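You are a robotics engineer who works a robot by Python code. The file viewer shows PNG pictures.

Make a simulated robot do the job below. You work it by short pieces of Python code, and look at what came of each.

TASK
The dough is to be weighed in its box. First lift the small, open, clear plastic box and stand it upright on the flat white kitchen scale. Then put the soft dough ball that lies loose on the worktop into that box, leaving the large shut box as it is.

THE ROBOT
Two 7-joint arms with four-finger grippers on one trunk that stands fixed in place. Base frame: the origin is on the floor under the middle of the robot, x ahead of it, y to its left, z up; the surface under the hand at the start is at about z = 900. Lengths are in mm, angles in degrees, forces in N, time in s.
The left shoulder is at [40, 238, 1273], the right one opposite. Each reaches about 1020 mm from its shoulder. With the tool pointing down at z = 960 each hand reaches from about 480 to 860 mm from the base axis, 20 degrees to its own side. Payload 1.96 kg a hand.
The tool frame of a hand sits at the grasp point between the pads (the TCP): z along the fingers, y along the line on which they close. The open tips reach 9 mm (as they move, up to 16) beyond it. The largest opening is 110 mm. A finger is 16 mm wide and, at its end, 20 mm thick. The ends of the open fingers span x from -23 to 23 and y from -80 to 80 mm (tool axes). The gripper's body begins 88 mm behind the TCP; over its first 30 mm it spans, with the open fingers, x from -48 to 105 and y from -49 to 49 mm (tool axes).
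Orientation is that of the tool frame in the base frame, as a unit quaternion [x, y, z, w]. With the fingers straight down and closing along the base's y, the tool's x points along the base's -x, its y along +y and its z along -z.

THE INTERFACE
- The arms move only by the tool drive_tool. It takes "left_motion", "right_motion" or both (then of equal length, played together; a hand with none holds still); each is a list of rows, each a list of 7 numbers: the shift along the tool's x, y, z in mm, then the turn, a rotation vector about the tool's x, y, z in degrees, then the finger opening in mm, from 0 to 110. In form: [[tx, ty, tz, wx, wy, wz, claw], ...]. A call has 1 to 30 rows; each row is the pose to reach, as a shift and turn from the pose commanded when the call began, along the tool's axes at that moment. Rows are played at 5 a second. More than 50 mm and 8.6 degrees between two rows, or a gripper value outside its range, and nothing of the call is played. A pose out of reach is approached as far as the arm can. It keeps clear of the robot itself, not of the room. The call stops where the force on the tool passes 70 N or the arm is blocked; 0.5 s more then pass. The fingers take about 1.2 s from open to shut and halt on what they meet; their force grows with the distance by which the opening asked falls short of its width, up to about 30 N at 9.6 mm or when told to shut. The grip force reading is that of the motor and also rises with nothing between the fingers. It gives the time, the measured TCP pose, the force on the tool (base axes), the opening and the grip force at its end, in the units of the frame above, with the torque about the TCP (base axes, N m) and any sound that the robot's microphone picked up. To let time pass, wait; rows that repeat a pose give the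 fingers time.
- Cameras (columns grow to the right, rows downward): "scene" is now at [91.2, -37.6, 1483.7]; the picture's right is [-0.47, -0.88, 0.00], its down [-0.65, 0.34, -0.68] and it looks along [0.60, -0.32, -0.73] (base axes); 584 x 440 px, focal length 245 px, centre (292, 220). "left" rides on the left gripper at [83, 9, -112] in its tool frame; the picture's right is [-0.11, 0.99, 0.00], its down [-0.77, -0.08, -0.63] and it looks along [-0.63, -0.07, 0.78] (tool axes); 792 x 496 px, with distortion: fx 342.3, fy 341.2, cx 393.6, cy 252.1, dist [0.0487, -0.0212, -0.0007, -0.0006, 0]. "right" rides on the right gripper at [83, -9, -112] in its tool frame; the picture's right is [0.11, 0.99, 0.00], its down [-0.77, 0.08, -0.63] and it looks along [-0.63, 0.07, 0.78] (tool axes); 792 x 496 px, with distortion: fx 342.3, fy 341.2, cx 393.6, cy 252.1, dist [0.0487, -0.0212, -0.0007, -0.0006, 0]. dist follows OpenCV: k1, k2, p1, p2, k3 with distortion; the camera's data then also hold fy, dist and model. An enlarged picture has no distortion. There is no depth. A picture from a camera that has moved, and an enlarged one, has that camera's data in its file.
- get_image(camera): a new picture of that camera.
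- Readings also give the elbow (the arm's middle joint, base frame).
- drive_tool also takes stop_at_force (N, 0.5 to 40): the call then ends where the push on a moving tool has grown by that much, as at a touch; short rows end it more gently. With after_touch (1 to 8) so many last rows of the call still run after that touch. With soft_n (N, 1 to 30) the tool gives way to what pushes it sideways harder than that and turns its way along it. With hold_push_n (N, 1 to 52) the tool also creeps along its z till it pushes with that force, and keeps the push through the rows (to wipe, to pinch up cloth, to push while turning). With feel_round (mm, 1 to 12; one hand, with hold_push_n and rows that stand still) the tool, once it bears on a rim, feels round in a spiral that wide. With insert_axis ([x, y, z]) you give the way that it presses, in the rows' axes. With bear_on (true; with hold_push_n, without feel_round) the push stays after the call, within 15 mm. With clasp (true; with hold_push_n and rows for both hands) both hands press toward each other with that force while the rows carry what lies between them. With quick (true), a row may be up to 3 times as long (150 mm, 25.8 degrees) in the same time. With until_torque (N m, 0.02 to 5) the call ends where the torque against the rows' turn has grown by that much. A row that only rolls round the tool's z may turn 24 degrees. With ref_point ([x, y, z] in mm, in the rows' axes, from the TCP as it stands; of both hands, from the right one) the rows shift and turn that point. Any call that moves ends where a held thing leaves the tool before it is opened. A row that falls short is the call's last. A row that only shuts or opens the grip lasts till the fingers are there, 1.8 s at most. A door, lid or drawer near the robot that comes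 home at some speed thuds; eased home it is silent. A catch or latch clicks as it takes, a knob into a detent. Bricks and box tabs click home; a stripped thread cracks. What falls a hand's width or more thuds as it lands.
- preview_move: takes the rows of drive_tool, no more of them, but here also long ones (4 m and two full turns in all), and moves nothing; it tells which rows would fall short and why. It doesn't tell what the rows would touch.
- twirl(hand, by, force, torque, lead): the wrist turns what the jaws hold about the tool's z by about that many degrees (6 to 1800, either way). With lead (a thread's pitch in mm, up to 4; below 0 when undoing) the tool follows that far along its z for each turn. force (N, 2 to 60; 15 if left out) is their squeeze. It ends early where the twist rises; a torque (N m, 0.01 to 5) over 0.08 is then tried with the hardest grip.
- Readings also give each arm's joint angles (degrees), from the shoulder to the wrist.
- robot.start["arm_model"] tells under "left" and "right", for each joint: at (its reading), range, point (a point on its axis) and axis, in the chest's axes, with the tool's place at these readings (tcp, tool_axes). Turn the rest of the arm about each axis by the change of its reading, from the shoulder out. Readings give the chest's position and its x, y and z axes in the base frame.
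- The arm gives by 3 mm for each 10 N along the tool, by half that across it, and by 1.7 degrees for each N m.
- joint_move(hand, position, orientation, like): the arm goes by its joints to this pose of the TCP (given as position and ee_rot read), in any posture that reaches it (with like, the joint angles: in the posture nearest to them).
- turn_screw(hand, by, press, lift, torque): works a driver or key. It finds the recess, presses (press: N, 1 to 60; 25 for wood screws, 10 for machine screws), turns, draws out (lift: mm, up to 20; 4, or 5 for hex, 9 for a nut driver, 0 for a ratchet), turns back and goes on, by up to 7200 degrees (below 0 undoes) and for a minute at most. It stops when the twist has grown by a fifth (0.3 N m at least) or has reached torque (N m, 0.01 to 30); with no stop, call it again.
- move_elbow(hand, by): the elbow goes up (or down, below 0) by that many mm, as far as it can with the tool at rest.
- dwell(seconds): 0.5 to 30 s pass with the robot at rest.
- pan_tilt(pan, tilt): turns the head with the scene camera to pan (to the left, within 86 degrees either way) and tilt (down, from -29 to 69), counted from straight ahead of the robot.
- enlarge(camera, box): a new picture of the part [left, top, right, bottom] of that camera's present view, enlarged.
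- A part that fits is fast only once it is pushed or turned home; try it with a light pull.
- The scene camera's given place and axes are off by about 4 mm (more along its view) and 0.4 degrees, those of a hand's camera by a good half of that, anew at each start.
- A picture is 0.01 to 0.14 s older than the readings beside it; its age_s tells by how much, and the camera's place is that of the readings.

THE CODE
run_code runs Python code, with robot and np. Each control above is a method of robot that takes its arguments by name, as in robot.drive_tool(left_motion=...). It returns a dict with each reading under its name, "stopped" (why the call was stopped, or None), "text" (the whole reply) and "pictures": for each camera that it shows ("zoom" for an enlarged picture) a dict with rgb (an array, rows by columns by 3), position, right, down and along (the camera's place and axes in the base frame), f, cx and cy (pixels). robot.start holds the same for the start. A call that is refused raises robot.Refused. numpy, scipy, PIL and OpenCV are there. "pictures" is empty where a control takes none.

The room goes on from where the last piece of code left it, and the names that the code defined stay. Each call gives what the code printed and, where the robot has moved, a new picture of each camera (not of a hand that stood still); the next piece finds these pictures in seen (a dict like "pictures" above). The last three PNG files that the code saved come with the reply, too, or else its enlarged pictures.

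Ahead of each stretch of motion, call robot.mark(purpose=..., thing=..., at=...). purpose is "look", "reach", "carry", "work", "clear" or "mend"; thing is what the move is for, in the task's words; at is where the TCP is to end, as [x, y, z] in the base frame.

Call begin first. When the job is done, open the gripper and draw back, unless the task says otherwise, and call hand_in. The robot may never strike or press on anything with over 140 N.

Request:
begin()

```text
The code runs in /workdir/runs/start0.
clock: 0.0
left_position: [443.9, -46.8, 1214.0]
left_ee_rot: [0.24, 0.971, 0.0, 0.0]
left_force: [-0.5, 0.5, -0.4]
left_wrist_torque: [0.02, -0.01, 0.03]
left_width: 109.9
left_finger_force: 0.1
left_joint angles: [111.7, 12.1, -89.0, 107.9, -102.4, 107.6, -146.4]
left_elbow: [446.5, 299.3, 1435.7]
right_position: [471.1, -534.5, 1256.1]
right_ee_rot: [0.242, 0.97, -0.001, 0.002]
right_force: [-0.9, -0.3, -0.2]
right_wrist_torque: [0.02, 0.01, -0.02]
right_width: 110.0
right_finger_force: 0.1
right_joint angles: [100.4, -7.6, 69.9, 99.7, 21.6, 139.9, 57.7]
right_elbow: [471.3, -210.2, 1366.0]
chest position: [-0.1, -0.0, 1272.9]
chest axes: [[1.0, 0.0, 0.0], [0.0, 1.0, 0.0], [0.0, 0.0, 1.0]]
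head pan, tilt: [-27.8, 47.0]
at 0 s; pictures: scene, right, left
```

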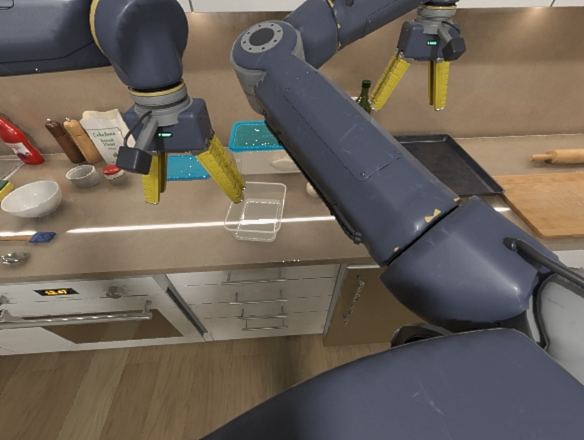

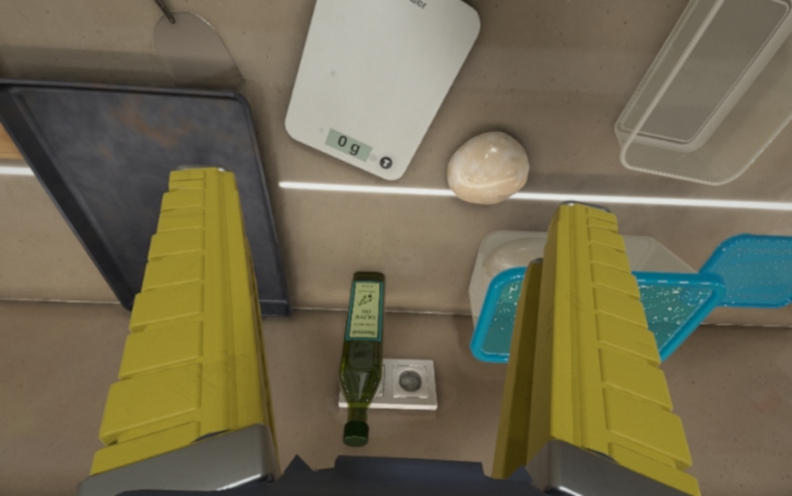

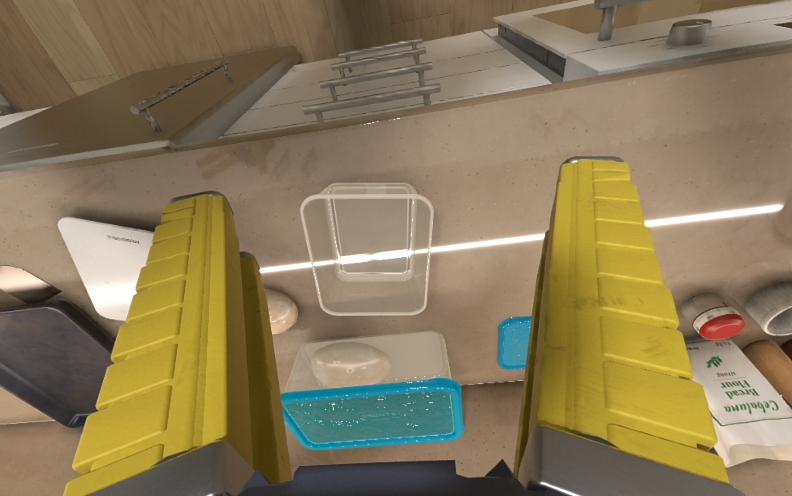

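```python
import json, cv2
from PIL import Image
s=robot.start
print(s.keys())
for k,p in s['pictures'].items():
    print(k,{a:(b if a!='rgb' else b.shape) for a,b in p.items()})
print(s['arm_model'])
P0=s['pictures']
z=robot.enlarge(camera='left',box=[280,160,460,340]); ZL=z['pictures']['zoom']; print({a:(b if a!='rgb' else b.shape) for a,b in ZL.items()})
z=robot.enlarge(camera='right',box=[592,0,792,200]); ZR=z['pictures']['zoom']
z=robot.enlarge(camera='scene',box=[205,160,325,260]); ZS=z['pictures']['zoom']
```

```text
dict_keys(['stopped', 'text', 'clock', 'left_position', 'left_ee_rot', 'left_force', 'left_wrist_torque', 'left_width', 'left_finger_force', 'left_joint angles', 'left_elbow', 'right_position', 'right_ee_rot', 'right_force', 'right_wrist_torque', 'right_width', 'right_finger_force', 'right_joint angles', 'right_elbow', 'chest position', 'chest axes', 'head pan, tilt', 'pictures', 'arm_model'])
scene {'position': array([  91.2,  -37.6, 1483.7]), 'right': array([-0.4662, -0.8847,  0.    ]), 'down': array([-0.6467,  0.3408, -0.6824]), 'along': array([ 0.6037, -0.3181, -0.731 ]), 'f': 245.2, 'cx': 292.0, 'cy': 220.0, 'age_s': 0.087, 'rgb': (440, 584, 3)}
right {'position': array([ 393.4, -502.8, 1367.1]), 'right': array([ 0.3728,  0.9279, -0.    ]), 'down': array([ 0.7204, -0.2894,  0.6304]), 'along': array([ 0.5849, -0.2351, -0.7763]), 'f': 342.3, 'cx': 393.6, 'cy': 252.1, 'fy': 341.2, 'dist': array([ 0.0487, -0.0212, -0.0007, -0.0006,  0.    ]), 'model': 'radial', 'age_s': 0.096, 'rgb': (496, 792, 3)}
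left {'position': array([3.752e+02, 7.000e-01, 1.325e+03]), 'right': array([ 5.580e-01,  8.298e-01, -7.000e-04]), 'down': array([ 0.6453, -0.4334,  0.629 ]), 'along': array([ 0.5217, -0.3515, -0.7774]), 'f': 342.3, 'cx': 393.6, 'cy': 252.1, 'fy': 341.2, 'dist': array([ 0.0487, -0.0212, -0.0007, -0.0006,  0.    ]), 'model': 'radial', 'age_s': 0.093, 'rgb': (496, 792, 3)}
{'left': {'at': [111.74, 12.09, -89.04, 107.88, -102.38, 107.56, -146.42], 'range': [[-66.0, 170.0], [-23.0, 147.0], [-147.0, 147.0], [2.0, 144.0], [-164.0, 164.0], [-164.0, 164.0], [-172.0, 172.0]], 'point': [[40.0, 161.1, 0.0], [40.0, 238.3, 0.0], [160.6, 266.1, 48.1], [448.1, 298.7, 163.4], [467.7, 186.0, 173.2], [444.4, -46.3, 168.0], [444.4, -46.4, 113.0]], 'axis': [[0.0, -1.0, 0.0], [-0.3705, 0.0, 0.9288], [-0.9082, -0.2095, -0.3622], [0.3737, -0.0163, -0.9274], [0.0996, 0.9948, 0.0226], [0.7605, 0.4153, 0.4992], [0.0005, 0.0013, 1.0]], 'slides': [False, False, False, False, False, False, False], 'tcp': [444.3, -46.6, -59.9], 'tool_axes': [[-0.8845, 0.4665, -0.0001], [0.4665, 0.8845, -0.0014], [-0.0005, -0.0013, -1.0]]}, 'right': {'at': [100.44, -7.63, 69.94, 99.69, 21.57, 139.94, 57.73], 'range': [[-66.0, 170.0], [-23.0, 147.0], [-147.0, 147.0], [2.0, 144.0], [-164.0, 164.0], [-164.0, 164.0], [-172.0, 172.0]], 'point': [[40.0, -161.1, 0.0], [40.0, -238.3, 0.0], [169.4, -220.7, 23.8], [473.3, -210.3, 91.4], [494.0, -314.5, 134.9], [469.6, -534.1, 210.7], [469.6, -534.1, 155.7]], 'axis': [[0.0, -1.0, 0.0], [0.1812, 0.0, -0.9834], [0.9747, 0.1328, 0.1796], [0.215, -0.34, -0.9155], [-0.1045, -0.9401, 0.3245], [0.4301, -0.7522, -0.4993], [0.0005, -0.0009, -1.0]], 'slides': [False, False, False, False, False, False, False], 'tcp': [469.7, -534.3, -17.1], 'tool_axes': [[-0.8832, 0.4691, -0.0009], [0.4691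, 0.8832, -0.0006], [0.0005, -0.0009, -1.0]]}}
{'position': array([3.752e+02, 7.000e-01, 1.325e+03]), 'right': array([ 5.580e-01,  8.298e-01, -7.000e-04]), 'down': array([ 0.6453, -0.4334,  0.629 ]), 'along': array([ 0.5217, -0.3515, -0.7774]), 'f': 947.6, 'cx': 460.5, 'cy': 254.7, 'age_s': 0.093, 'rgb': (498, 792, 3)}
at 0 s; pictures: 002_zoom.png, 003_zoom.png, 004_zoom.png
```

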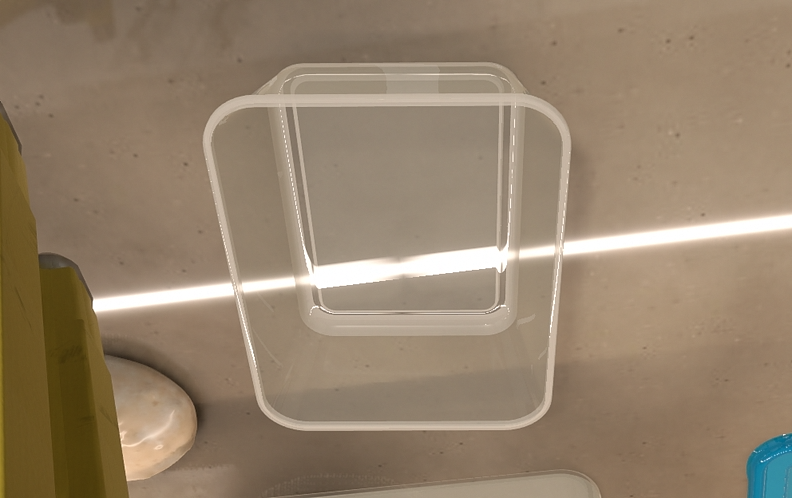

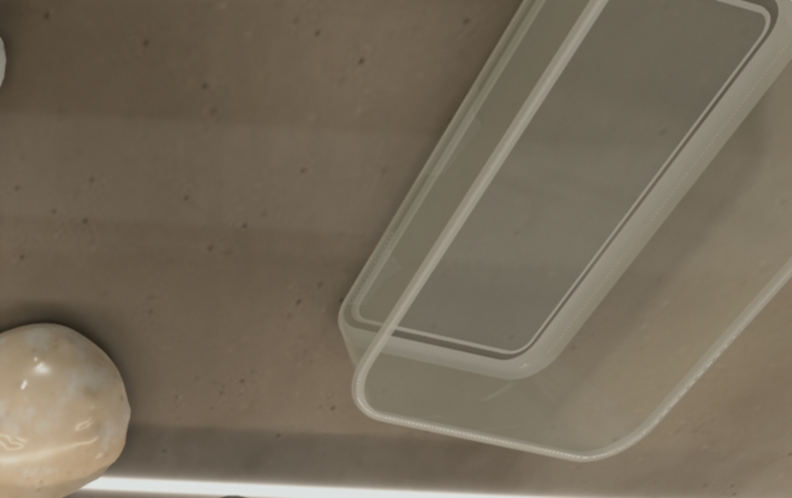

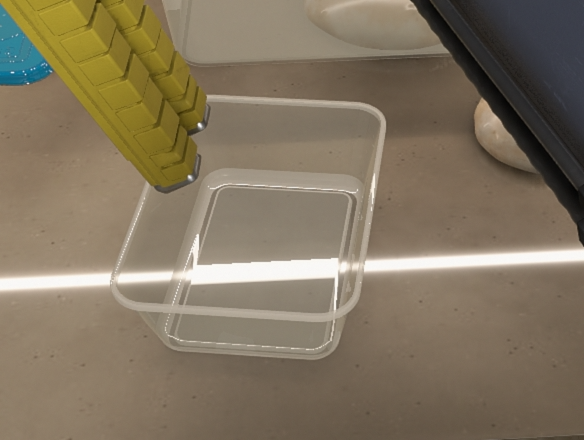

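```python
from scipy.spatial.transform import Rotation as Rot
from scipy.optimize import least_squares
def ray(p,u,v):
    if 'dist' in p:
        K=np.array([[p['f'],0,p['cx']],[0,p['fy'],p['cy']],[0,0,1]])
        x,y=cv2.undistortPoints(np.array([[[u,v]]],float),K,np.array(p['dist']))[0,0]
    else:
        x=(u-p['cx'])/p['f']; y=(v-p['cy'])/p['f']
    d=p['along']+x*p['right']+y*p['down']
    return p['position'],d/np.linalg.norm(d)
def atz(p,u,v,z):
    o,d=ray(p,u,v); return o+d*(z-o[2])/d[2]
def proj(p,X):
    X=np.atleast_2d(X)-p['position']
    c=np.stack([X@p['right'],X@p['down'],X@p['along']],1)
    if 'dist' in p:
        K=np.array([[p['f'],0,p['cx']],[0,p['fy'],p['cy']],[0,0,1]])
        return cv2.projectPoints(c.reshape(-1,1,3),np.zeros(3),np.zeros(3),K,np.array(p['dist']))[0].reshape(-1,2)
    return np.stack([c[:,0]/c[:,2]*p['f']+p['cx'],c[:,1]/c[:,2]*p['f']+p['cy']],1)
def tri(*obs):
    A=np.zeros((3,3));b=np.zeros(3);R=[]
    for p,u,v in obs:
        o,d=ray(p,u,v);M=np.eye(3)-np.outer(d,d);A+=M;b+=M@o;R.append((o,M))
    X=np.linalg.solve(A,b)
    return X.round(1),[round(float(np.linalg.norm(M@(X-o))),1) for o,M in R]
np.set_printoptions(suppress=True,precision=2)
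print('rim far right',tri((ZL,270,419),(ZR,360,412),(ZS,381,107)))
print('rim far left',tri((ZL,540,420),(ZR,607,458)))
print('rim near right',tri((ZL,216,107),(ZS,350,314)))
print('rim near left',tri((ZL,558,106),(ZS,115,303)))
print('base inner far right',tri((ZL,322,310),(ZR,358,318),(ZS,352,193)))
print('base inner far left',tri((ZL,496,309),(ZR,518,352),(ZS,219,186)))
print('base inner near left',tri((ZL,497,83),(ZR,767,12),(ZS,180,338)))
z=robot.enlarge(camera='right',box=[260,0,560,220]); ZR2=z['pictures']['zoom']
z=robot.enlarge(camera='left',box=[40,190,320,360]); ZL2=z['pictures']['zoom']
z=robot.enlarge(camera='right',box=[430,120,550,215]); ZR3=z['pictures']['zoom']
```

```text
rim far right (array([ 660.8, -315.1,  973.8]), [9.1, 6.3, 3.1])
rim far left (array([ 746. , -192.7,  965.3]), [2.8, 2.8])
rim near right (array([ 488. , -202.3,  975.4]), [3.8, 3.8])
rim near left (array([565.8, -79.1, 976.5]), [1.0, 1.0])
base inner far right (array([ 653. , -283.4,  906. ]), [6.3, 3.7, 2.7])
base inner far left (array([ 712.7, -197.3,  900.7]), [4.6, 1.3, 4.3])
base inner near left (array([ 580.5, -115.3,  902.3]), [3.2, 0.7, 2.7])
at 0 s; pictures: 005_zoom.png, 006_zoom.png, 007_zoom.png
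```

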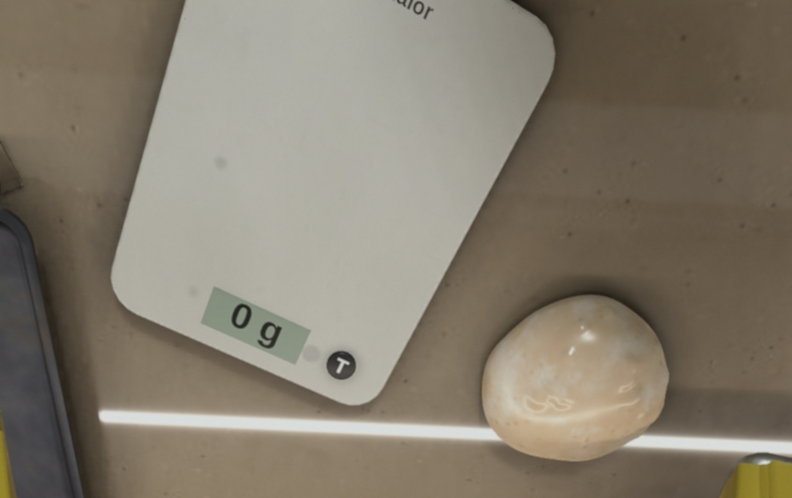

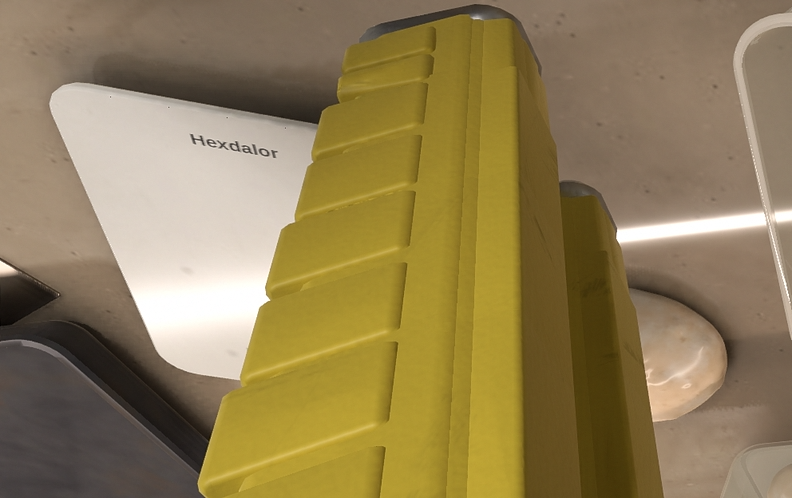

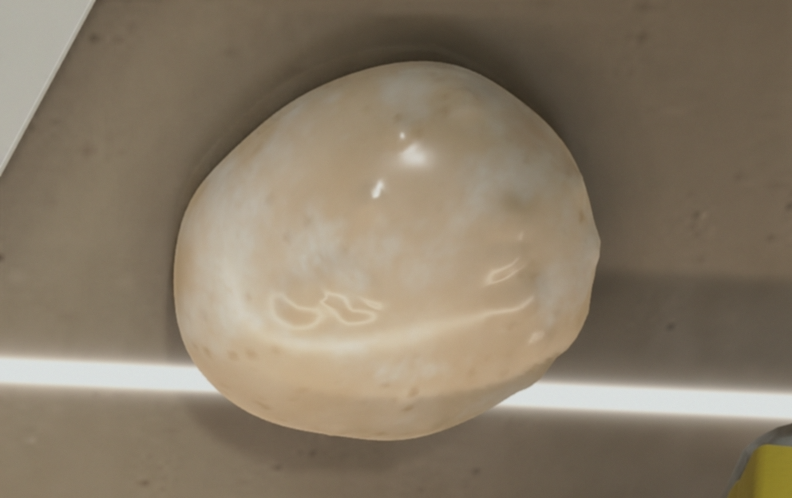

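```python
def rr_sdf(P,cx,cy,yaw,L,W,r):
    c,s_=np.cos(np.radians(yaw)),np.sin(np.radians(yaw))
    d=P[:,:2]-[cx,cy]; a=np.abs(d@[c,s_])-(L/2-r); b=np.abs(d@[-s_,c])-(W/2-r)
    return np.hypot(np.maximum(a,0),np.maximum(b,0))+np.minimum(np.maximum(a,b),0)-r
def rr_pts(cx,cy,yaw,L,W,r,z):
    pts=[]
    for k,(sa,sb) in enumerate([(1,1),(-1,1),(-1,-1),(1,-1)]):
        for t in np.linspace(0,np.pi/2,8)+k*np.pi/2:
            pts.append([sa*(L/2-r)+r*np.cos(t),sb*(W/2-r)+r*np.sin(t)])
    pts=np.array(pts+[pts[0]]); pts=np.concatenate([np.linspace(pts[i],pts[i+1],6) for i in range(len(pts)-1)])
    c,s_=np.cos(np.radians(yaw)),np.sin(np.radians(yaw))
    return np.c_[pts@np.array([[c,s_],[-s_,c]])+[cx,cy],np.full(len(pts),z)]
def fit_rr(obs,x0,zfix=None):
    def f(x):
        z=x[6] if zfix is None else zfix
        P=np.array([atz(p,u,v,z) for p,L in obs for u,v in L])
        return np.r_[rr_sdf(P,*x[:6]),1e-4*(x[6]-z)]
    r=least_squares(f,x0); return r.x,r.fun
rimL=[(300,94),(400,93),(500,94),(550,101),(571,135),(567,200),(561,290),(554,380),(543,417),(500,430),(400,430),(310,429),(268,418),(251,380),(233,290),(216,205),(203,140),(218,106)]
rimR=[(570,25),(490,160),(410,292),(352,390),(370,418),(480,444),(580,462),(635,445),(710,365),(780,285)]
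rimS=[(250,96),(340,100),(376,105),(386,125),(378,200),(364,285),(354,312),(325,321),(230,316),(140,311),(114,300),(111,280),(130,225)]
x,res=fit_rr([(ZL,rimL),(ZR,rimR),(ZS,rimS)],[615,-195,-33,220,160,20,973]); print(x,res.round(1)); BOX=x
for o in ([(ZL,rimL),(ZS,rimS)],[(ZL,rimL),(ZR,rimR)],[(ZR,rimR),(ZS,rimS)]):
    print(fit_rr(o,BOX)[0])
baseL=[(310,63),(400,62),(480,62),(520,150),(520,290),(500,332),(400,335),(330,335),(300,305),(283,200),(272,120)]
baseR=[(515,10),(420,170),(340,310),(350,342),(440,365),(520,378),(560,350),(660,215),(780,60)]
baseS=[(230,169),(340,173),(362,185),(355,260),(338,345),(320,359),(240,355),(180,351),(163,330),(182,250),(200,185)]
x,res=fit_rr([(ZL,baseL),(ZR,baseR),(ZS,baseS)],[615,-195,-33,190,130,20,905]); print('base',x,res.round(1))
scR=[(183,10),(150,130),(115,255),(113,290),(130,311),(240,360),(340,402),(370,402),(390,375),(470,230),(550,78),(553,40),(535,15),(515,3)]
scL=[(300,121),(200,103),(90,83),(60,88),(50,105),(70,160),(110,252),(150,340),(165,362),(200,374),(235,379)]
x,res=fit_rr([(ZR2,scR),(ZL2,scL)],[500,-570,-45,210,160,15,920]); print('scale',x,res.round(1)); SC=x
for nm,uv in dict(T=(341,365),disp1=(213,287),disp2=(311,331),disp3=(298,364),disp4=(201,323)).items():
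    P=atz(ZR2,*uv,SC[6]); c,s_=np.cos(np.radians(SC[2])),np.sin(np.radians(SC[2])); d=P[:2]-SC[:2]
    print(nm,P,d@[c,s_],d@[-s_,c])
for zz in (915,920,925,930):
    print(zz,[atz(ZR3,*uv,zz) for uv in [(175,280),(599,245),(420,62),(390,439)]])
print('dough', tri((ZR3,388,250),(ZL,115,420)))
```

```text
[ 615.49 -197.8   -32.99  217.1   161.35   22.49  971.7 ] [ 3.5  3.3  2.1  1.6 -0.4 -0.6 -0.6 -1.1 -4.4 -4.8 -5.7 -7.3 -1.5  2.5
  1.4  0.6  0.3  2.   2.5  0.5 -1.   0.8  1.8  3.8  2.9  2.   0.7 -0.1
  3.2  4.6  2.6 -3.9 -0.8 -1.  -2.4 -4.7 -3.3 -2.3 -1.   1.5  2.7  0. ]
[ 606.51 -192.62  -32.91  210.49  157.63   23.39  981.82]
[ 614.49 -197.28  -32.99  218.5   162.37   22.96  970.16]
[ 620.24 -198.63  -32.25  217.2   162.65   24.18  970.23]
base [ 617.12 -198.29  -32.32  186.22  128.54   26.44  910.36] [ 3.7  2.9  2.1 -2.4 -1.3 -3.6 -7.2 -3.8  2.   0.9 -0.7  0.5  1.4  2.4
  0.5  0.4  3.8  1.1 -1.4 -0.4  3.1  3.6  0.6 -2.1 -2.7 -1.7 -3.6 -2.3
 -1.8  1.6  4.2  0. ]
scale [ 476.45 -562.09  -47.94  223.67  175.76   19.97  913.67] [-4.7 -5.3 -5.6 -2.3  2.1  2.4  1.   1.9  0.8  0.8 -0.8 -3.5 -3.7 -4.
  3.1  2.8  2.7  1.6  3.1  4.6  4.2  2.7  1.8 -2.7 -2.9  0. ]
T [ 580.51 -589.66  913.67] 90.18006070839512 58.79324464011869
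disp1 [ 509.48 -639.29  913.67] 79.4439664723933 -27.18916793751109
disp2 [ 554.13 -597.89  913.67] 78.61685962606666 33.68848006497772
disp3 [ 570.15 -613.72  913.67] 101.09893138093776 34.98359428375008
disp4 [ 525.54 -656.    913.67] 102.6070062808049 -26.46359225648931
915 [array([ 628.48, -514.34,  915.  ]), array([ 661.11, -405.7 ,  915.  ]), array([ 593.97, -440.39,  915.  ]), array([ 700.03, -470.58,  915.  ])]
920 [array([ 625.88, -514.21,  920.  ]), array([ 658.15, -406.77,  920.  ]), array([ 591.75, -441.08,  920.  ]), array([ 696.64, -470.94,  920.  ])]
925 [array([ 623.28, -514.09,  925.  ]), array([ 655.19, -407.85,  925.  ]), array([ 589.53, -441.77,  925.  ]), array([ 693.25, -471.3 ,  925.  ])]
930 [array([ 620.68, -513.96,  930.  ]), array([ 652.23, -408.92,  930.  ]), array([ 587.31, -442.47,  930.  ]), array([ 689.86, -471.65,  930.  ])]
dough (array([ 646.2, -457.8,  905.7]), [0.3, 0.3])
at 0 s; pictures: none, as the robot has not moved
```

```python
z=robot.enlarge(camera='scene',box=[100,85,270,215]); ZG1=z['pictures']['zoom']
z=robot.enlarge(camera='scene',box=[340,0,500,120]); ZG2=z['pictures']['zoom']
z=robot.enlarge(camera='right',box=[600,90,740,195]); ZR4=z['pictures']['zoom']
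```

```text
at 0 s; pictures: 008_zoom.png, 009_zoom.png, 010_zoom.png
```

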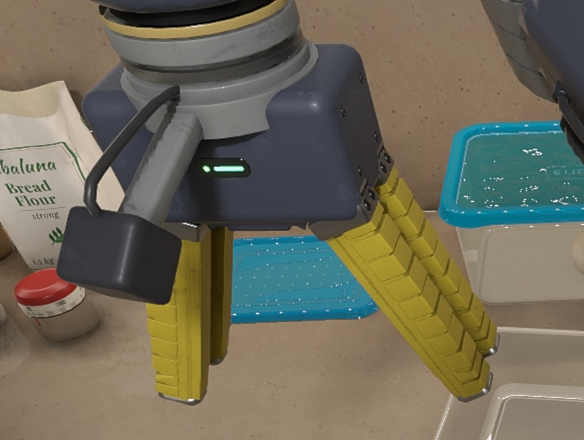

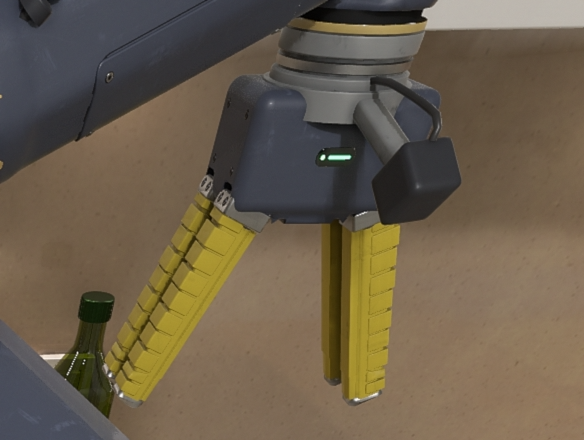

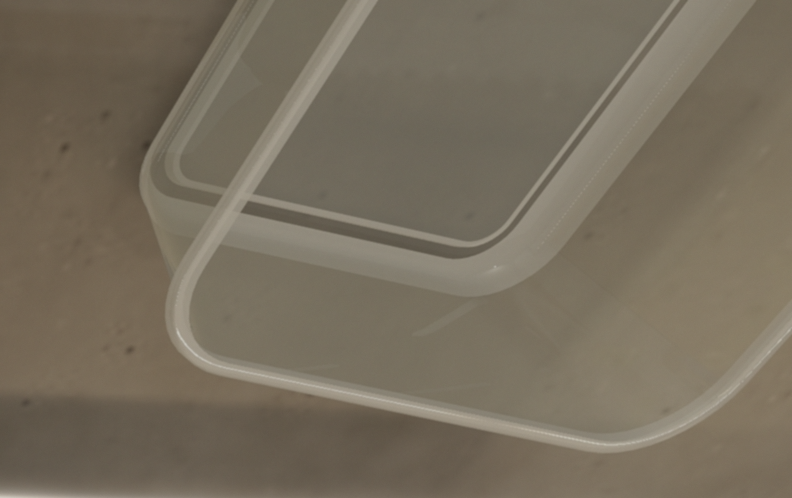

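```python
def adj(p,e):
    q=dict(p); Rr=Rot.from_rotvec(np.radians(e[3:6])).as_matrix()
    q['position']=p['position']+e[:3]
    for k in ('right','down','along'): q[k]=Rr@p[k]
    return q
def rays(p,L):
    return np.array([ray(p,u,v)[1] for u,v in L])
def atzs(p,L,z):
    D=rays(p,L); o=p['position']; return o+D*((z-o[2])/D[:,2])[:,None]
dR=[(420,61),(480,76),(540,118),(580,175),(599,245),(588,315),(550,367),(490,407),(440,430),(390,440),(320,433),(250,414),(200,373),(178,320),(174,270),(186,210),(230,155),(290,103),(360,70)]
dL=[(110,355),(150,368),(185,394),(197,425),(188,452),(160,471),(130,480)]
dS=[(481,98),(474,120),(480,145),(505,165),(535,174)]
def ell_res(p,L,e):
    # e: cx,cy,cz,yaw,a,b,c
    Rz=Rot.from_euler('z',e[3],degrees=True).as_matrix(); S=1/np.array(e[4:7])
    o=((p['position']-e[:3])@Rz)*S; D=(rays(p,L)@Rz)*S; D/=np.linalg.norm(D,axis=1)[:,None]
    q=o-D*(D@o)[:,None]; n=np.linalg.norm(q,axis=1)
    return (n-1)/np.linalg.norm(q/n[:,None]*S,axis=1)
ringL=[(340,75),(440,75),(490,77),(502,100),(501,200),(499,290),(490,311),(400,312),(330,312),(317,295),(305,200),(292,100),(300,78)]
ringR=[(735,2),(765,12),(766,35),(700,120),(610,238),(535,338),(515,353),(440,337),(365,322),(355,310)]
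ringS=[(225,185),(290,188),(345,191),(353,200),(346,260),(334,335),(322,348),(250,345),(185,342),(176,333),(195,260),(214,195)]
def F(x):
    eL,eR,eS=x[:6],x[6:12],x[12:18]; b=x[18:25]; bs=x[25:29]; sc=x[29:36]; d=x[36:43]; rg=x[43:47]
    r=[]
    for p,e,L1,L2,L3 in ((ZL,eL,rimL,baseL,ringL),(ZR,eR,rimR,baseR,ringR),(ZS,eS,rimS,baseS,ringS)):
        q=adj(p,e)
        r.append(rr_sdf(atzs(q,L1,b[6]),*b[:6])/0.8)
        r.append(rr_sdf(atzs(q,L2,bs[3]),*b[:3],*bs[:3])/2)
        r.append(rr_sdf(atzs(q,L3,rg[3]),*b[:3],*rg[:3])/1.2)
    r.append(rr_sdf(atzs(adj(ZR2,eR),scR,sc[6]),*sc[:6])); r.append(rr_sdf(atzs(adj(ZL2,eL),scL,sc[6]),*sc[:6]))
    r+= [ell_res(adj(ZR3,eR),dR,d)/1.5,ell_res(adj(ZL,eL),dL,d)/1.5,ell_res(adj(ZS,eS),dS,d)/1.5]
    r.append([(d[2]-d[6]*0.8-900)/3,(rg[3]-902)/4])
    r+= [eL[:3]/2,eL[3:]/.25,eR[:3]/2,eR[3:]/.25,eS[:3]/3.5,eS[3:]/.4]
    return np.concatenate(r)
x0=np.r_[np.zeros(18),BOX,186,128,26,910,SC,645,-460,920,60,55,48,25,160,105,10,902]
r=least_squares(F,x0); x=r.x
print('camL',x[:6],'\ncamR',x[6:12],'\ncamS',x[12:18]);print('box',x[18:25],'base',x[25:29],'ring',x[43:47]);print('scale',x[29:36]);print('dough',x[36:43]);print(r.fun.round(1))
XB=x.copy()
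```

```text
camL [ 1.15 -3.25  0.87  0.1   0.01  0.45] 
camR [-1.93  2.42  0.98  0.16  0.35  0.1 ] 
camS [ 2.37  2.55  1.56  0.36  0.35 -0.63]
box [ 613.54 -196.74  -32.85  213.98  161.62   23.79  972.59] base [181.65 127.4   21.58 912.24] ring [157.18 107.71   9.84 905.69]
scale [ 474.84 -558.03  -47.39  219.51  169.46   21.6   919.08]
dough [ 643.6  -455.77  910.57   56.44   57.99   54.19   22.44]
[ 0.3  0.3 -0.9 -0.2 -0.4 -0.1  0.2  0.  -0.1  0.9  0.1 -1.7 -0.2  1.1
  0.2 -0.5 -0.8 -0.9 -0.3 -0.2 -0.5 -0.6  0.8  0.9  0.1  0.3 -0.2 -0.
 -0.5  1.3  0.9  0.1 -0.7 -0.3 -0.4  0.3 -0.3 -0.1  0.1 -0.6 -1.   0.6
  2.  -0.2 -1.8 -0.3 -1.1  1.2  0.2  0.7  0.4 -0.2  0.6  0.8  0.5 -0.8
 -0.4  0.5  0.4 -0.5 -0.2 -0.5 -0.4  1.3  0.1 -0.8 -1.1 -0.  -0.7 -0.3
 -0.4 -0.2  0.1  0.2 -1.3  1.  -0.6  1.1 -0.1  0.3  0.6  0.4  0.1  0.5
 -0.2  0.6 -0.4 -0.1 -0.5  0.6  0.2  0.1 -1.6 -0.   0.6  0.6  0.4  0.5
  0.1  1.8  1.8 -0.7 -1.2 -0.5 -0.7  0.4  0.3 -0.2 -0.3 -0.2  0.3 -0.
 -0.1 -0.9  0.4 -0.5  0.5 -0.2 -0.  -0.4 -0.6  0.8  0.7  0.7 -1.4 -0.4
  1.   0.6 -0.8  1.1 -0.  -0.1  1.   0.1 -1.2 -1.7 -0.6  0.8  0.5 -0.6
 -0.5 -0.6 -1.4  0.1  0.9  0.2 -0.   0.2 -1.2 -0.6  0.4  0.3 -0.3 -0.3
 -0.3  0.2  0.2  1.2  1.1 -0.1  1.1  1.1  1.2 -2.5  0.9  0.6 -1.6  0.4
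  0.4  0.1  1.8 -1.   1.2  0.5  0.6  1.4  0.4  0.7  0.7  0.4  0.9  0.9
 -1.6]
at 0 s; pictures: none, as the robot has not moved
```

```python
Rl=Rot.from_quat(s['left_ee_rot']).as_matrix(); pl=np.array(s['left_position'])
def toolpt(p,u,v,xx,R=Rl,t=pl):
    o,d=ray(p,u,v); o=(o-t)@R; d=d@R; return o+d*(xx-o[0])/d[0]
for uv in [(163,205),(210,194),(224,198),(72,462),(222,437),(245,415),(561,165),(592,160),(628,165),(535,428),(575,437),(728,460)]:
    print(uv,toolpt(P0['left'],*uv,23))
Image.fromarray(P0['left']['rgb']).resize((1584,992),Image.LANCZOS).save('l0.png')
for uv in [(330,240),(400,320),(462,398),(490,385),(360,225),(203,230),(203,395),(160,398),(148,310)]:
    print('S',uv,toolpt(adj(ZG1,XB[12:18]),*uv,23))
```

```text
(163, 205) [ 23.   -85.03   3.76]
(210, 194) [ 23.   -69.11   9.44]
(224, 198) [ 23.   -61.76   5.05]
(72, 462) [ 23.   -52.   -86.81]
(222, 437) [ 23.   -26.55 -84.05]
(245, 415) [ 23.   -23.75 -80.41]
(561, 165) [23.   63.85  5.28]
(592, 160) [23.   74.95  6.61]
(628, 165) [23.   83.86  0.17]
(535, 428) [ 23.    26.65 -85.14]
(575, 437) [ 23.    32.25 -86.7 ]
(728, 460) [ 23.    51.93 -90.62]
S (330, 240) [ 23.   -24.81 -84.07]
S (400, 320) [ 23.   -43.74 -43.39]
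S (462, 398) [ 23.   -62.78   3.95]
S (490, 385) [ 23.   -77.49  -4.32]
S (360, 225) [ 23.   -38.66 -90.8 ]
S (203, 230) [ 23.    24.24 -89.15]
S (203, 395) [23.   60.21  0.34]
S (160, 398) [23.   81.43  2.02]
S (148, 310) [ 23.    63.7  -50.06]
at 0 s; pictures: l0.png
```

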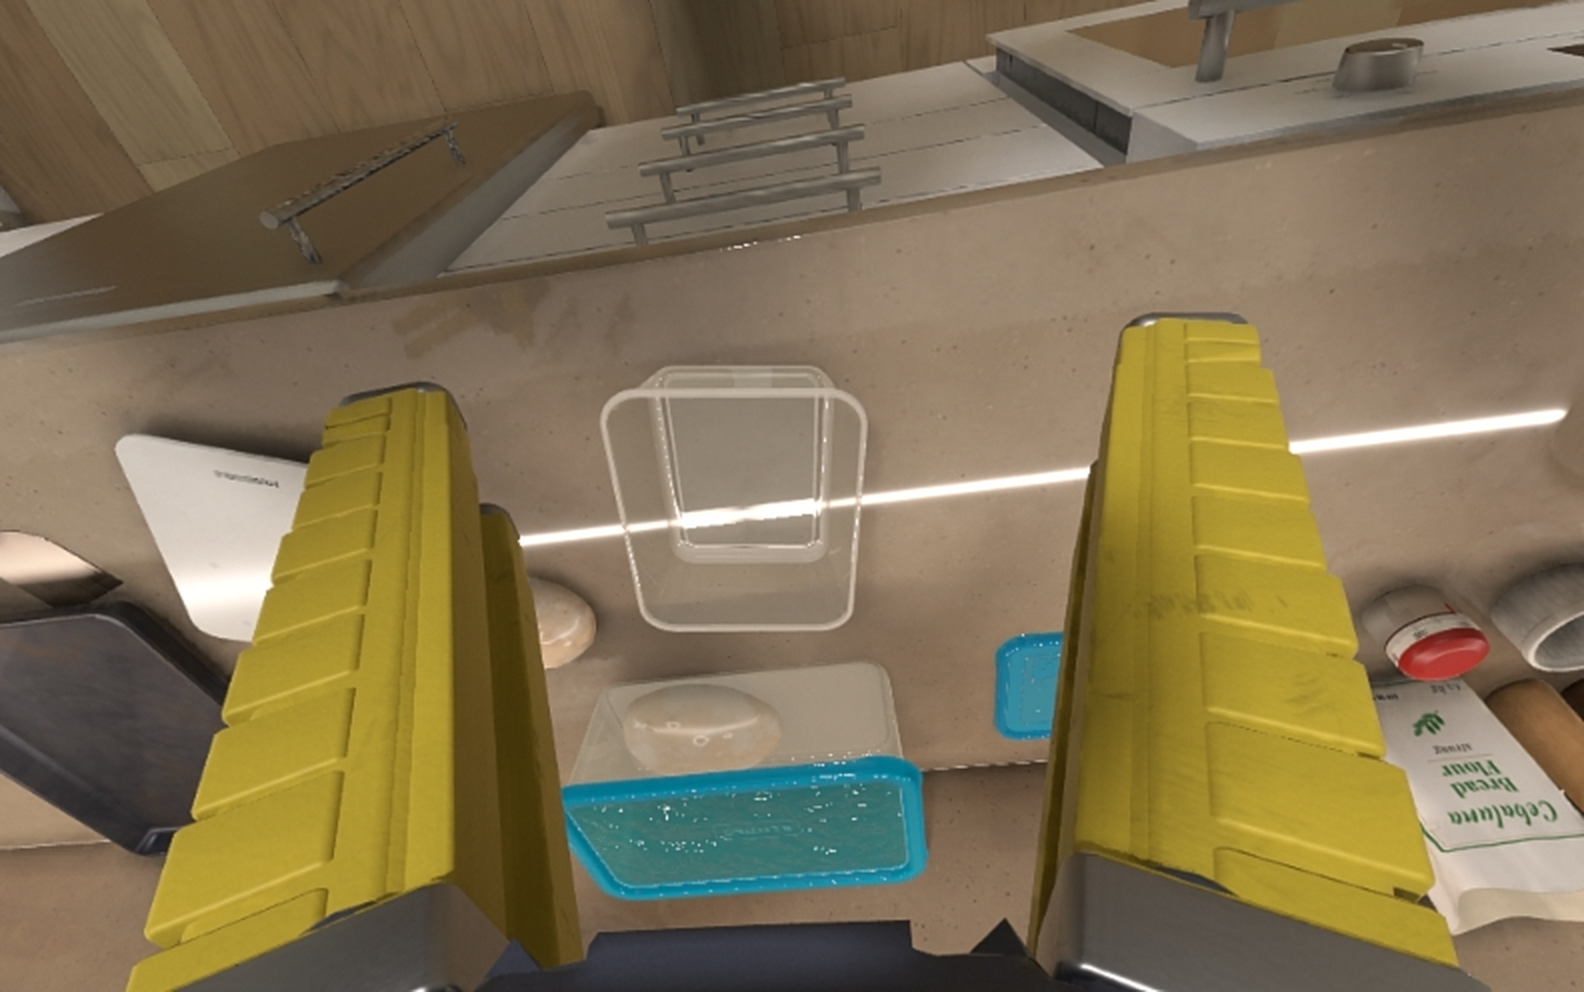

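```python
from scipy.spatial.transform import Slerp
from scipy.interpolate import CubicSpline
def orient(yaw,lean=0,pitch=0):
    # yaw: heading of -x_tool; lean>0: fingers point toward +y_tool(horizontal); pitch>0: fingers point along heading
    R0=Rot.from_euler('z',yaw,degrees=True)*Rot.from_euler('y',-pitch,degrees=True)*Rot.from_euler('x',lean,degrees=True)*Rot.from_matrix(np.diag([-1,1,-1]))
    return R0
CMD={'p':np.array(s['right_position'],float),'R':Rot.from_quat(s['right_ee_rot']),'w':110.}
def rows_of(poses,c=None):
    c=c or CMD
    return [[*map(float,c['R'].inv().apply(np.array(p)-c['p'])),*map(float,(c['R'].inv()*R).as_rotvec(degrees=True)),float(w)] for p,R,w in poses]
def bez(ctrl,t):
    P=[np.array(c,float) for c in ctrl]
    while len(P)>1: P=[(1-t)*a+t*b for a,b in zip(P[:-1],P[1:])]
    return P[0]
def path(ctrl,R1,w1,n,rspan=(0,1),wspan=(0,1),c=None):
    c=c or CMD
    ctrl=[c['p']]+list(ctrl); T=np.linspace(0,1,400); Q=np.array([bez(ctrl,t) for t in T])
    S=np.r_[0,np.cumsum(np.linalg.norm(np.diff(Q,axis=0),axis=1))]; S/=max(S[-1],1e-9)
    sl=Slerp([0,1],Rot.concatenate([c['R'],R1])); out=[]
    for i in range(1,n+1):
        t=i/n; a=t*t*(3-2*t)
        p=np.array([np.interp(a,S,Q[:,k]) for k in range(3)])
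        fr=np.clip((a-rspan[0])/(rspan[1]-rspan[0]),0,1); fw=np.clip((a-wspan[0])/(wspan[1]-wspan[0]),0,1)
        out.append((p,sl(fr),c['w']+(w1-c['w'])*fw))
    return out
def go(poses,**kw):
    r=robot.drive_tool(right_motion=rows_of(poses),**kw)
    if r['stopped']:
        CMD.update(p=np.array(r['right_position'],float),R=Rot.from_quat(r['right_ee_rot']))
    else:
        CMD.update(p=np.array(poses[-1][0],float),R=poses[-1][1],w=poses[-1][2])
    print(r['text']); print('cmd',CMD['p'],CMD['R'].as_quat().round(3).tolist()); return r
def uv_(yaw):
    a=np.radians(yaw); return np.array([np.cos(a),np.sin(a),0]),np.array([-np.sin(a),np.cos(a),0])
B=XB[18:25]; u,v=uv_(B[2])
G=np.array([B[0],B[1],B[6]-30])-70.5*v; RG=orient(B[2],14)
print(G,RG.as_matrix())
PRE=G-RG.apply([0,0,95])
S_=XB[29:36]; us,vs=uv_(S_[2]); PL=np.array([S_[0],S_[1],G[2]+17])-14*us-70.5*vs; RP=orient(S_[2],14)
print(PRE,PL)
print(robot.preview_move(right_motion=rows_of([(PRE,RG,50),(G,RG,50),(G+[0,0,90],RG,50),(PL+[0,0,70],RP,50),(PL,RP,50)]))['text'])
for uv in [(100,302),(300,311),(700,325)]: print('wall',atz(P0['right'],*uv,902))
print('bigbox base',[atz(P0['right'],*uv,905) for uv in [(490,232),(640,236),(470,300)]])
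print('bigbox lid',tri((P0['right'],722,282),(P0['left'],457,381)),tri((P0['right'],497,274),(P0['left'],272,398)))
print('edge',[atz(P0['left'],*uv,902) for uv in [(20,172),(380,122),(700,60)]])
print('tray',[atz(P0['right'],*uv,920) for uv in [(245,95),(5,85),(288,312)]],'scraper',[atz(P0['right'],*uv,904) for uv in [(243,82),(195,14),(155,40)]])
```

```text
[ 575.3  -255.96  942.59] [[-0.84  0.53  0.13]
 [ 0.54  0.82  0.2 ]
 [ 0.    0.24 -0.97]]
[ 562.83 -275.27 1034.77] [ 413.48 -595.46  959.59]
right hand would fall short: row 1, 2, 3 (row 1: the arm would meet the other arm; short by 11.0 mm and 0.0 degrees; another posture of the arm reaches the last pose)
wall [  648.46 -1216.49   902.  ]
wall [ 816.25 -876.9   902.  ]
wall [1159.56 -130.55  902.  ]
bigbox base [array([ 761.19, -478.77,  905.  ]), array([ 861.3 , -253.53,  905.  ]), array([ 909.74, -549.19,  905.  ])]
bigbox lid (array([ 875.8, -207.4, 1014.7]), [2.2, 2.2]) (array([ 735. , -491.2, 1023. ]), [4.1, 4.1])
edge [array([ 275.8 , -520.07,  902.  ]), array([481.63, -91.  , 902.  ]), array([622.1 , 230.27, 902.  ])]
tray [array([ 435.43, -713.41,  920.  ]), array([ 323.22, -968.76,  920.  ]), array([ 793.63, -885.43,  920.  ])] scraper [array([ 423.86, -713.78,  904.  ]), array([ 349.24, -719.07,  904.  ]), array([ 352.06, -778.59,  904.  ])]
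at 0 s; pictures: scene
```

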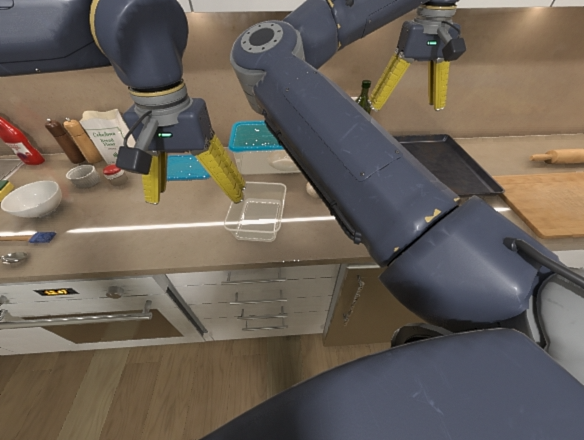

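```python
CL={'p':np.array(s['left_position'],float),'R':Rot.from_quat(s['left_ee_rot']),'w':110.}
pp=path([np.array([520,-330,1200]),PRE-RG.apply([0,0,80]),PRE],RG,50,14)
print(np.round([np.linalg.norm(a[0]-b[0]) for a,b in zip(pp[:-1],pp[1:])]))
D0=np.array([643,-456,925])
for dy in (40,70,100,130):
    lp=path([CL['p']+[0,dy,0]],CL['R'],110,10,c=CL)
    full=pp+[(G,RG,50),(G+[0,0,100],RG,50),(PL+[0,0,80],RP,50),(PL,RP,50),(PL+[0,0,100],RP,50),(D0+[0,0,120],orient(45),110),(D0,orient(45),110),(D0+[0,0,130],orient(45),110),(np.array([465,-548,1060]),orient(43),110),(np.array([465,-548,945]),orient(43),110)]
    lp=lp+[lp[-1]]*(len(full)-len(lp))
    print(dy,robot.preview_move(right_motion=rows_of(full),left_motion=rows_of(lp,CL))['text'])
```

```text
[15. 23. 30. 35. 38. 40. 40. 38. 35. 30. 23. 15.  5.]
40 right hand would fall short: row 5, 6, 7, 8, 9, 10, 11, 12, 13, 14, 15, 16, 17 (row 5: the arm would meet the other arm; short by 32.0 mm and 1.0 degrees; another posture of the arm reaches the last pose)
70 right hand would fall short: row 6, 7, 8, 9, 10, 11, 12, 13, 14, 15, 16, 17 (row 6: the arm would meet the other arm; short by 38.0 mm and 2.0 degrees; another posture of the arm reaches the last pose)
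100 right hand would fall short: row 6, 7, 8, 9, 10, 11, 12, 13, 14, 15, 16, 17 (row 6: the arm would meet the other arm; short by 10.0 mm and 0.0 degrees; another posture of the arm reaches the last pose)
130 right hand would fall short: row 7, 8, 9, 10, 11, 12, 13, 14, 15, 16, 17 (row 7: joint 2, 6 at its end (1 is at the shoulder); short by 15.0 mm and 1.0 degrees; another posture of the arm reaches the last pose)
at 0 s; pictures: scene
```

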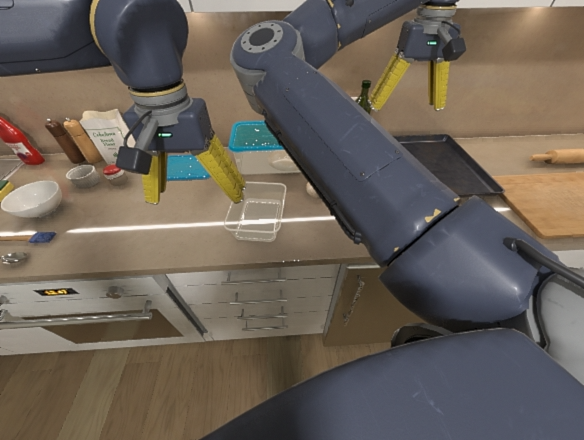

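```python
AM=s['arm_model']; CH=np.array(s['chest position'])
def fk(hand,q):
    m=AM[hand]; R=np.eye(3); t=np.zeros(3); pts=[]
    for i in range(7):
        a=np.array(m['axis'][i]); a=a/np.linalg.norm(a); p=np.array(m['point'][i])
        pts.append(R@p+t+CH)
        Ri=Rot.from_rotvec(a*np.radians(q[i]-m['at'][i])).as_matrix()
        t=R@(p-Ri@p)+t; R=R@Ri
    return R@np.array(m['tcp'])+t+CH,Rot.from_matrix(R@np.array(m['tool_axes']).T),np.array(pts)
def ik(hand,p,R,q0,w=0.01):
    rg=np.array(AM[hand]['range'])
    def f(q):
        a,b,_=fk(hand,q); return np.r_[a-p,(b*R.inv()).as_rotvec(degrees=True)*4,w*(q-q0)]
    r=least_squares(f,np.clip(q0,rg[:,0]+1.1,rg[:,1]-1.1),bounds=(rg[:,0]+1,rg[:,1]-1),max_nfev=40)
    return r.x,np.linalg.norm(r.fun[:6])
q0=np.array(s['right_joint angles']); rg=np.array(AM['right']['range'])
rng=np.random.default_rng(0); sol=[]
for i in range(40):
    q,e=ik('right',G,RG,q0 if i==0 else rng.uniform(rg[:,0],rg[:,1]))
    if e<1: sol.append(q)
    if i==0: print('from start',q,e,fk('right',q)[2][3])
for q in sorted(sol,key=lambda q:q[1]): print(q.round(0),fk('right',q)[2][3].round(0))
```

```text
from start [113.16 -22.   144.02 108.11  75.69  60.66 116.75] 0.009138705387560696 [ 434.33  -90.62 1412.56]
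[113. -22. 144. 108.  76.  61. 117.] [ 434.  -91. 1413.]
[114. -21. 146. 108.  75.  58. 117.] [ 435.  -99. 1420.]
[114. -21. 146. 108. -73. -58. -31.] [ 435.  -99. 1420.]
[114. -21. 146. 108.  75.  58. 117.] [ 435.  -99. 1420.]
[114. -21. 146. 108.  75.  58. 117.] [ 435.  -99. 1420.]
[  35.   26.  -17.  108.  122. -163.  140.] [ 294. -422.  959.]
[  38.   33.  -27.  108.  112. -141.  129.] [ 296. -470.  994.]
[ 114.   38. -146.  108.  109.  -38.   99.] [ 379. -497. 1395.]
[ 114.   38. -146.  108.  -91.   38. -100.] [ 379. -497. 1395.]
[  43.   40.  -37.  108.  108. -127.  124.] [ 300. -506. 1033.]
[  54.   47.  -55.  108. -144.  108. -131.] [ 309. -545. 1098.]
[  56.   48.  -58.  108. -142.  105. -128.] [ 311. -550. 1110.]
[ 64.  51. -71. 108. 104. -96. 116.] [ 318. -561. 1150.]
[  87.   52. -103.  108. -117.   73. -110.] [ 339. -565. 1251.]
[  87.   52. -103.  108.  104.  -73.  111.] [ 339. -565. 1251.]
[  70.   52.  -79.  108. -129.   90. -118.] [ 323. -566. 1176.]
[ 77.  52. -89. 108. 104. -83. 113.] [ 329. -568. 1206.]
[  78.   52.  -91.  108. -123.   82. -114.] [ 330. -568. 1212.]
[ -65.  143.   32.  108.  -89.   36. -100.] [ 381. -491. 1401.]
[ -63.  146.   28.  108.  -84.   31. -101.] [ 387. -474. 1418.]
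[-63. 146.  27. 108. 112. -31.  95.] [ 387. -473. 1418.]
[-63. 146.  27. 108. 112. -31.  95.] [ 387. -473. 1418.]
at 0 s; pictures: none, as the robot has not moved
```

```python
def swivel_range(p,R,qs):
    out=[]
    for j3 in np.arange(-140,146,15):
        rg_=rg.copy()
        def f(q6):
            q=np.insert(q6,2,j3); a,b,_=fk('right',q); return np.r_[a-p,(b*R.inv()).as_rotvec(degrees=True)*4]
        lo=np.delete(rg[:,0],2)+1; hi=np.delete(rg[:,1],2)-1; lo[4]=1
        r=least_squares(f,np.clip(np.delete(qs,2),lo+1,hi-1),bounds=(lo,hi),max_nfev=25)
        if np.linalg.norm(r.fun)<1: out.append(np.insert(r.x,2,j3).round(0))
    return out
C=np.array([B[0],B[1],B[6]-30]); CS=np.array([S_[0],S_[1],C[2]+17])-14*us
cands={'far+':(C+96.5*u,orient(B[2]+90,14),CS+96.5*us,orient(S_[2]+90,14),43),
       'far-':(C+96.5*u,orient(B[2]-90,-14),CS+96.5*us,orient(S_[2]-90,-14),-137),
       'long+40':(C+40*u-70.5*v,RG,CS+40*us-70.5*vs,RP,43),
       'long':(C-70.5*v,RG,CS-70.5*vs,RP,43)}
for nm,(g,Rg,pl_,Rp,dyaw) in cands.items():
    pre=g-Rg.apply([0,0,95])
    pp=path([np.array([600,-450,1150]),pre-Rg.apply([0,0,60]),pre],Rg,50,18)
    for dy in (0,60,130):
        lp=path([CL['p']+[0,dy+1e-3,0]],CL['R'],110,10,c=CL)
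        full=pp+[(g,Rg,50),(g+[0,0,90],Rg,50),(pl_+[0,0,70],Rp,50),(pl_,Rp,50),(pl_+[0,0,100],Rp,50),(D0+[0,0,120],orient(dyaw),110),(D0,orient(dyaw),110),(D0+[0,0,130],orient(dyaw),110),(np.array([465,-548,1060]),orient(dyaw),110),(np.array([465,-548,945]),orient(dyaw),110)]
        lp=lp+[lp[-1]]*(len(full)-len(lp))
        try: print(nm,dy,robot.preview_move(right_motion=rows_of(full),left_motion=rows_of(lp,CL))['text'])
        except robot.Refused as e: print(nm,dy,'ref',e)
```

```text
far+ 0 right hand would fall short: row 8, 9, 10, 11, 12, 13, 14, 15, 16, 17, 18, 19, 20, 21 (row 8: the arm would meet the other arm; short by 35.0 mm and 7.0 degrees; another posture of the arm reaches the last pose)
far+ 60 every row is in reach
far+ 130 every row is in reach
far- 0 right hand would fall short: row 7, 8, 9, 10, 11, 12, 13, 14, 15, 16, 17, 18, 19, 20, 21, 24, 25, 26, 27 (row 7: the arm would meet the other arm; short by 10.0 mm and 2.0 degrees; another posture of the arm reaches the last pose)
far- 60 right hand would fall short: row 14, 15, 16, 17, 18, 19, 20, 21, 24, 25, 26, 27 (row 14: joint 6, 7 at its end (1 is at the shoulder); short by 9.0 mm and 2.0 degrees; another posture of the arm reaches the last pose)
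far- 130 right hand would fall short: row 14, 15, 16, 17, 18, 19, 20, 21, 24, 25, 26, 27 (row 14: joint 6, 7 at its end (1 is at the shoulder); short by 9.0 mm and 2.0 degrees; another posture of the arm reaches the last pose)
long+40 0 right hand would fall short: row 8, 9, 10, 11, 12, 13, 14, 15, 16, 17, 18, 19, 20, 21 (row 8: the arm would meet the other arm; short by 28.0 mm and 1.0 degrees; another posture of the arm reaches the last pose)
long+40 60 right hand would fall short: row 11, 12, 13, 14, 15, 16, 17, 18, 19, 20, 21 (row 11: the arm would meet the other arm; short by 24.0 mm and 1.0 degrees; another posture of the arm reaches the last pose)
long+40 130 right hand would fall short: row 12, 13, 14, 15, 16, 17, 18, 19, 20, 21 (row 12: joint 2, 6 at its end (1 is at the shoulder); short by 3.0 mm and 0.0 degrees; another posture of the arm reaches the last pose)
long 0 right hand would fall short: row 8, 9, 10, 11, 12, 13, 14, 15, 16, 17, 18, 19, 20, 21 (row 8: the arm would meet the other arm; short by 30.0 mm and 1.0 degrees; another posture of the arm reaches the last pose)
long 60 right hand would fall short: row 19, 20 (row 19: the arm would meet the other arm; short by 34.0 mm and 0.0 degrees; another posture of the arm reaches the last pose)
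long 130 right hand would fall short: row 11, 12, 13, 14, 15, 16, 17, 18, 19, 20, 21 (row 11: joint 2, 6 at its end (1 is at the shoulder); short by 7.0 mm and 0.0 degrees; another posture of the arm reaches the last pose)
at 0 s; pictures: scene
```

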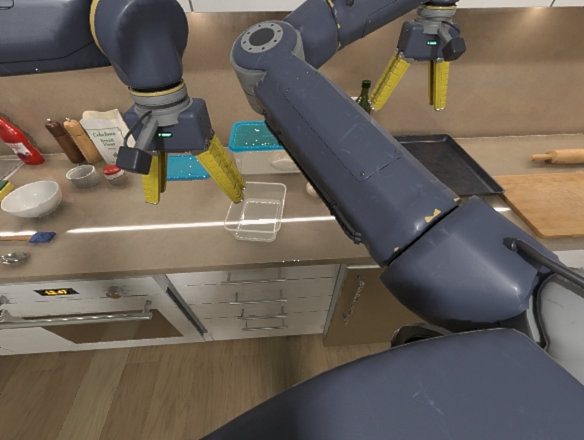

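```python
nw=np.array([0.908,-0.419,0])
for uv in [(200,12),(500,8),(570,7)]:
    o,d=ray(P0['scene'],*uv)
    print([ (n_,round((o+d*(n_-o@nw)/(d@nw))[2])) for n_ in (720,760,800,1108)])
G=C+96.5*u; RG=orient(B[2]+90,14); PRE=G-RG.apply([0,0,72])
pp=path([np.array([480,-490,1060]),np.array([620,-340,1050]),PRE-RG.apply([0,0,50]),PRE],RG,46,18,wspan=(0.2,0.9))
for p,R,w in pp:
    W=p-R.apply([0,0,228]); print(p.round(0),W.round(0),round(W@nw),round(w))
lp=path([CL['p']+[0,100,0]],CL['R'],110,9,c=CL); lp=lp+[lp[-1]]*(len(pp)-len(lp))
PL=CS+96.5*us; RP=orient(S_[2]+90,14)
full=pp+[(G,RG,46),(G+[0,0,70],RG,46),(PL+[0,0,55],RP,46),(PL,RP,46)]
print(robot.preview_move(right_motion=rows_of(full),left_motion=rows_of(lp+[lp[-1]]*4,CL))['text'])
print(max(np.degrees((a[1].inv()*b[1]).magnitude()) for a,b in zip(pp[:-1],pp[1:])),max(np.linalg.norm(a[0]-b[0]) for a,b in zip(pp[:-1],pp[1:])))
```

```text
[(720, 1412), (760, 1407), (800, 1403), (1108, 1367)]
[(720, 1415), (760, 1410), (800, 1406), (1108, 1371)]
[(720, 1415), (760, 1411), (800, 1407), (1108, 1373)]
[ 471. -534. 1252.] [ 471. -533. 1480.] 651 110
[ 472. -531. 1240.] [ 472. -532. 1468.] 651 110
[ 474. -525. 1222.] [ 475. -529. 1450.] 653 110
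[ 479. -516. 1200.] [ 481. -523. 1428.] 656 110
[ 487. -504. 1174.] [ 490. -514. 1402.] 660 110
[ 499. -487. 1148.] [ 505. -500. 1376.] 668 105
[ 515. -465. 1124.] [ 524. -483. 1351.] 678 98
[ 536. -441. 1103.] [ 549. -462. 1330.] 692 90
[ 560. -414. 1086.] [ 577. -438. 1313.] 707 83
[ 585. -387. 1074.] [ 607. -414. 1299.] 724 75
[ 611. -361. 1064.] [ 637. -389. 1289.] 742 68
[ 636. -336. 1057.] [ 667. -365. 1281.] 759 61
[ 660. -313. 1051.] [ 695. -343. 1274.] 775 54
[ 681. -293. 1045.] [ 720. -323. 1267.] 789 48
[ 698. -276. 1037.] [ 739. -306. 1259.] 800 46
[ 708. -264. 1027.] [ 752. -294. 1249.] 806 46
[ 710. -259. 1017.] [ 756. -289. 1238.] 807 46
[ 709. -259. 1012.] [ 756. -288. 1234.] 807 46
every row is in reach
7.14770906354298 39.29525107756262
at 0 s; pictures: scene
```

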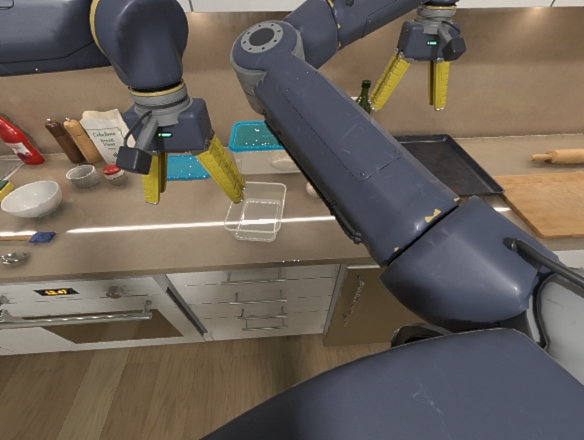

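```python
robot.mark(purpose='reach',thing='small open clear plastic box',at=PRE.tolist())
r=go(pp,left_motion=rows_of(lp,CL)); CL['p']=lp[-1][0]
```

```text
clock: 4.0
left_position: [445.7, 54.8, 1213.5]
left_ee_rot: [0.24, 0.971, 0.0, 0.0]
left_force: [-0.2, 0.9, -1.0]
left_wrist_torque: [0.03, -0.02, 0.01]
left_width: 109.9
left_finger_force: 0.0
left_joint angles: [113.0, 25.4, -90.6, 116.7, -101.7, 107.9, -151.3]
left_elbow: [423.1, 397.5, 1433.0]
right_position: [706.9, -258.2, 1012.1]
right_ee_rot: [-0.475, 0.871, 0.109, -0.058]
right_force: [-0.3, -0.3, 0.1]
right_wrist_torque: [0.0, -0.02, -0.02]
right_width: 47.3
right_finger_force: 3.7
right_joint angles: [83.1, -21.6, 81.6, 59.7, 47.5, 134.4, 35.3]
right_elbow: [461.1, -106.5, 1225.1]
left joints allow a turn about the tool's z of: [20.0, -350.0]
right joints allow a turn about the tool's z of: [150.0, -240.0]
chest position: [-0.2, 0.1, 1272.9]
chest axes: [[1.0, 0.0, 0.0001], [0.0, 1.0, 0.0], [-0.0001, 0.0, 1.0]]
head pan, tilt: [-27.8, 47.0]
cmd [ 709.24 -258.54 1012.45] [-0.475, 0.872, 0.107, -0.058]
at 4 s; pictures: scene, right, left
```

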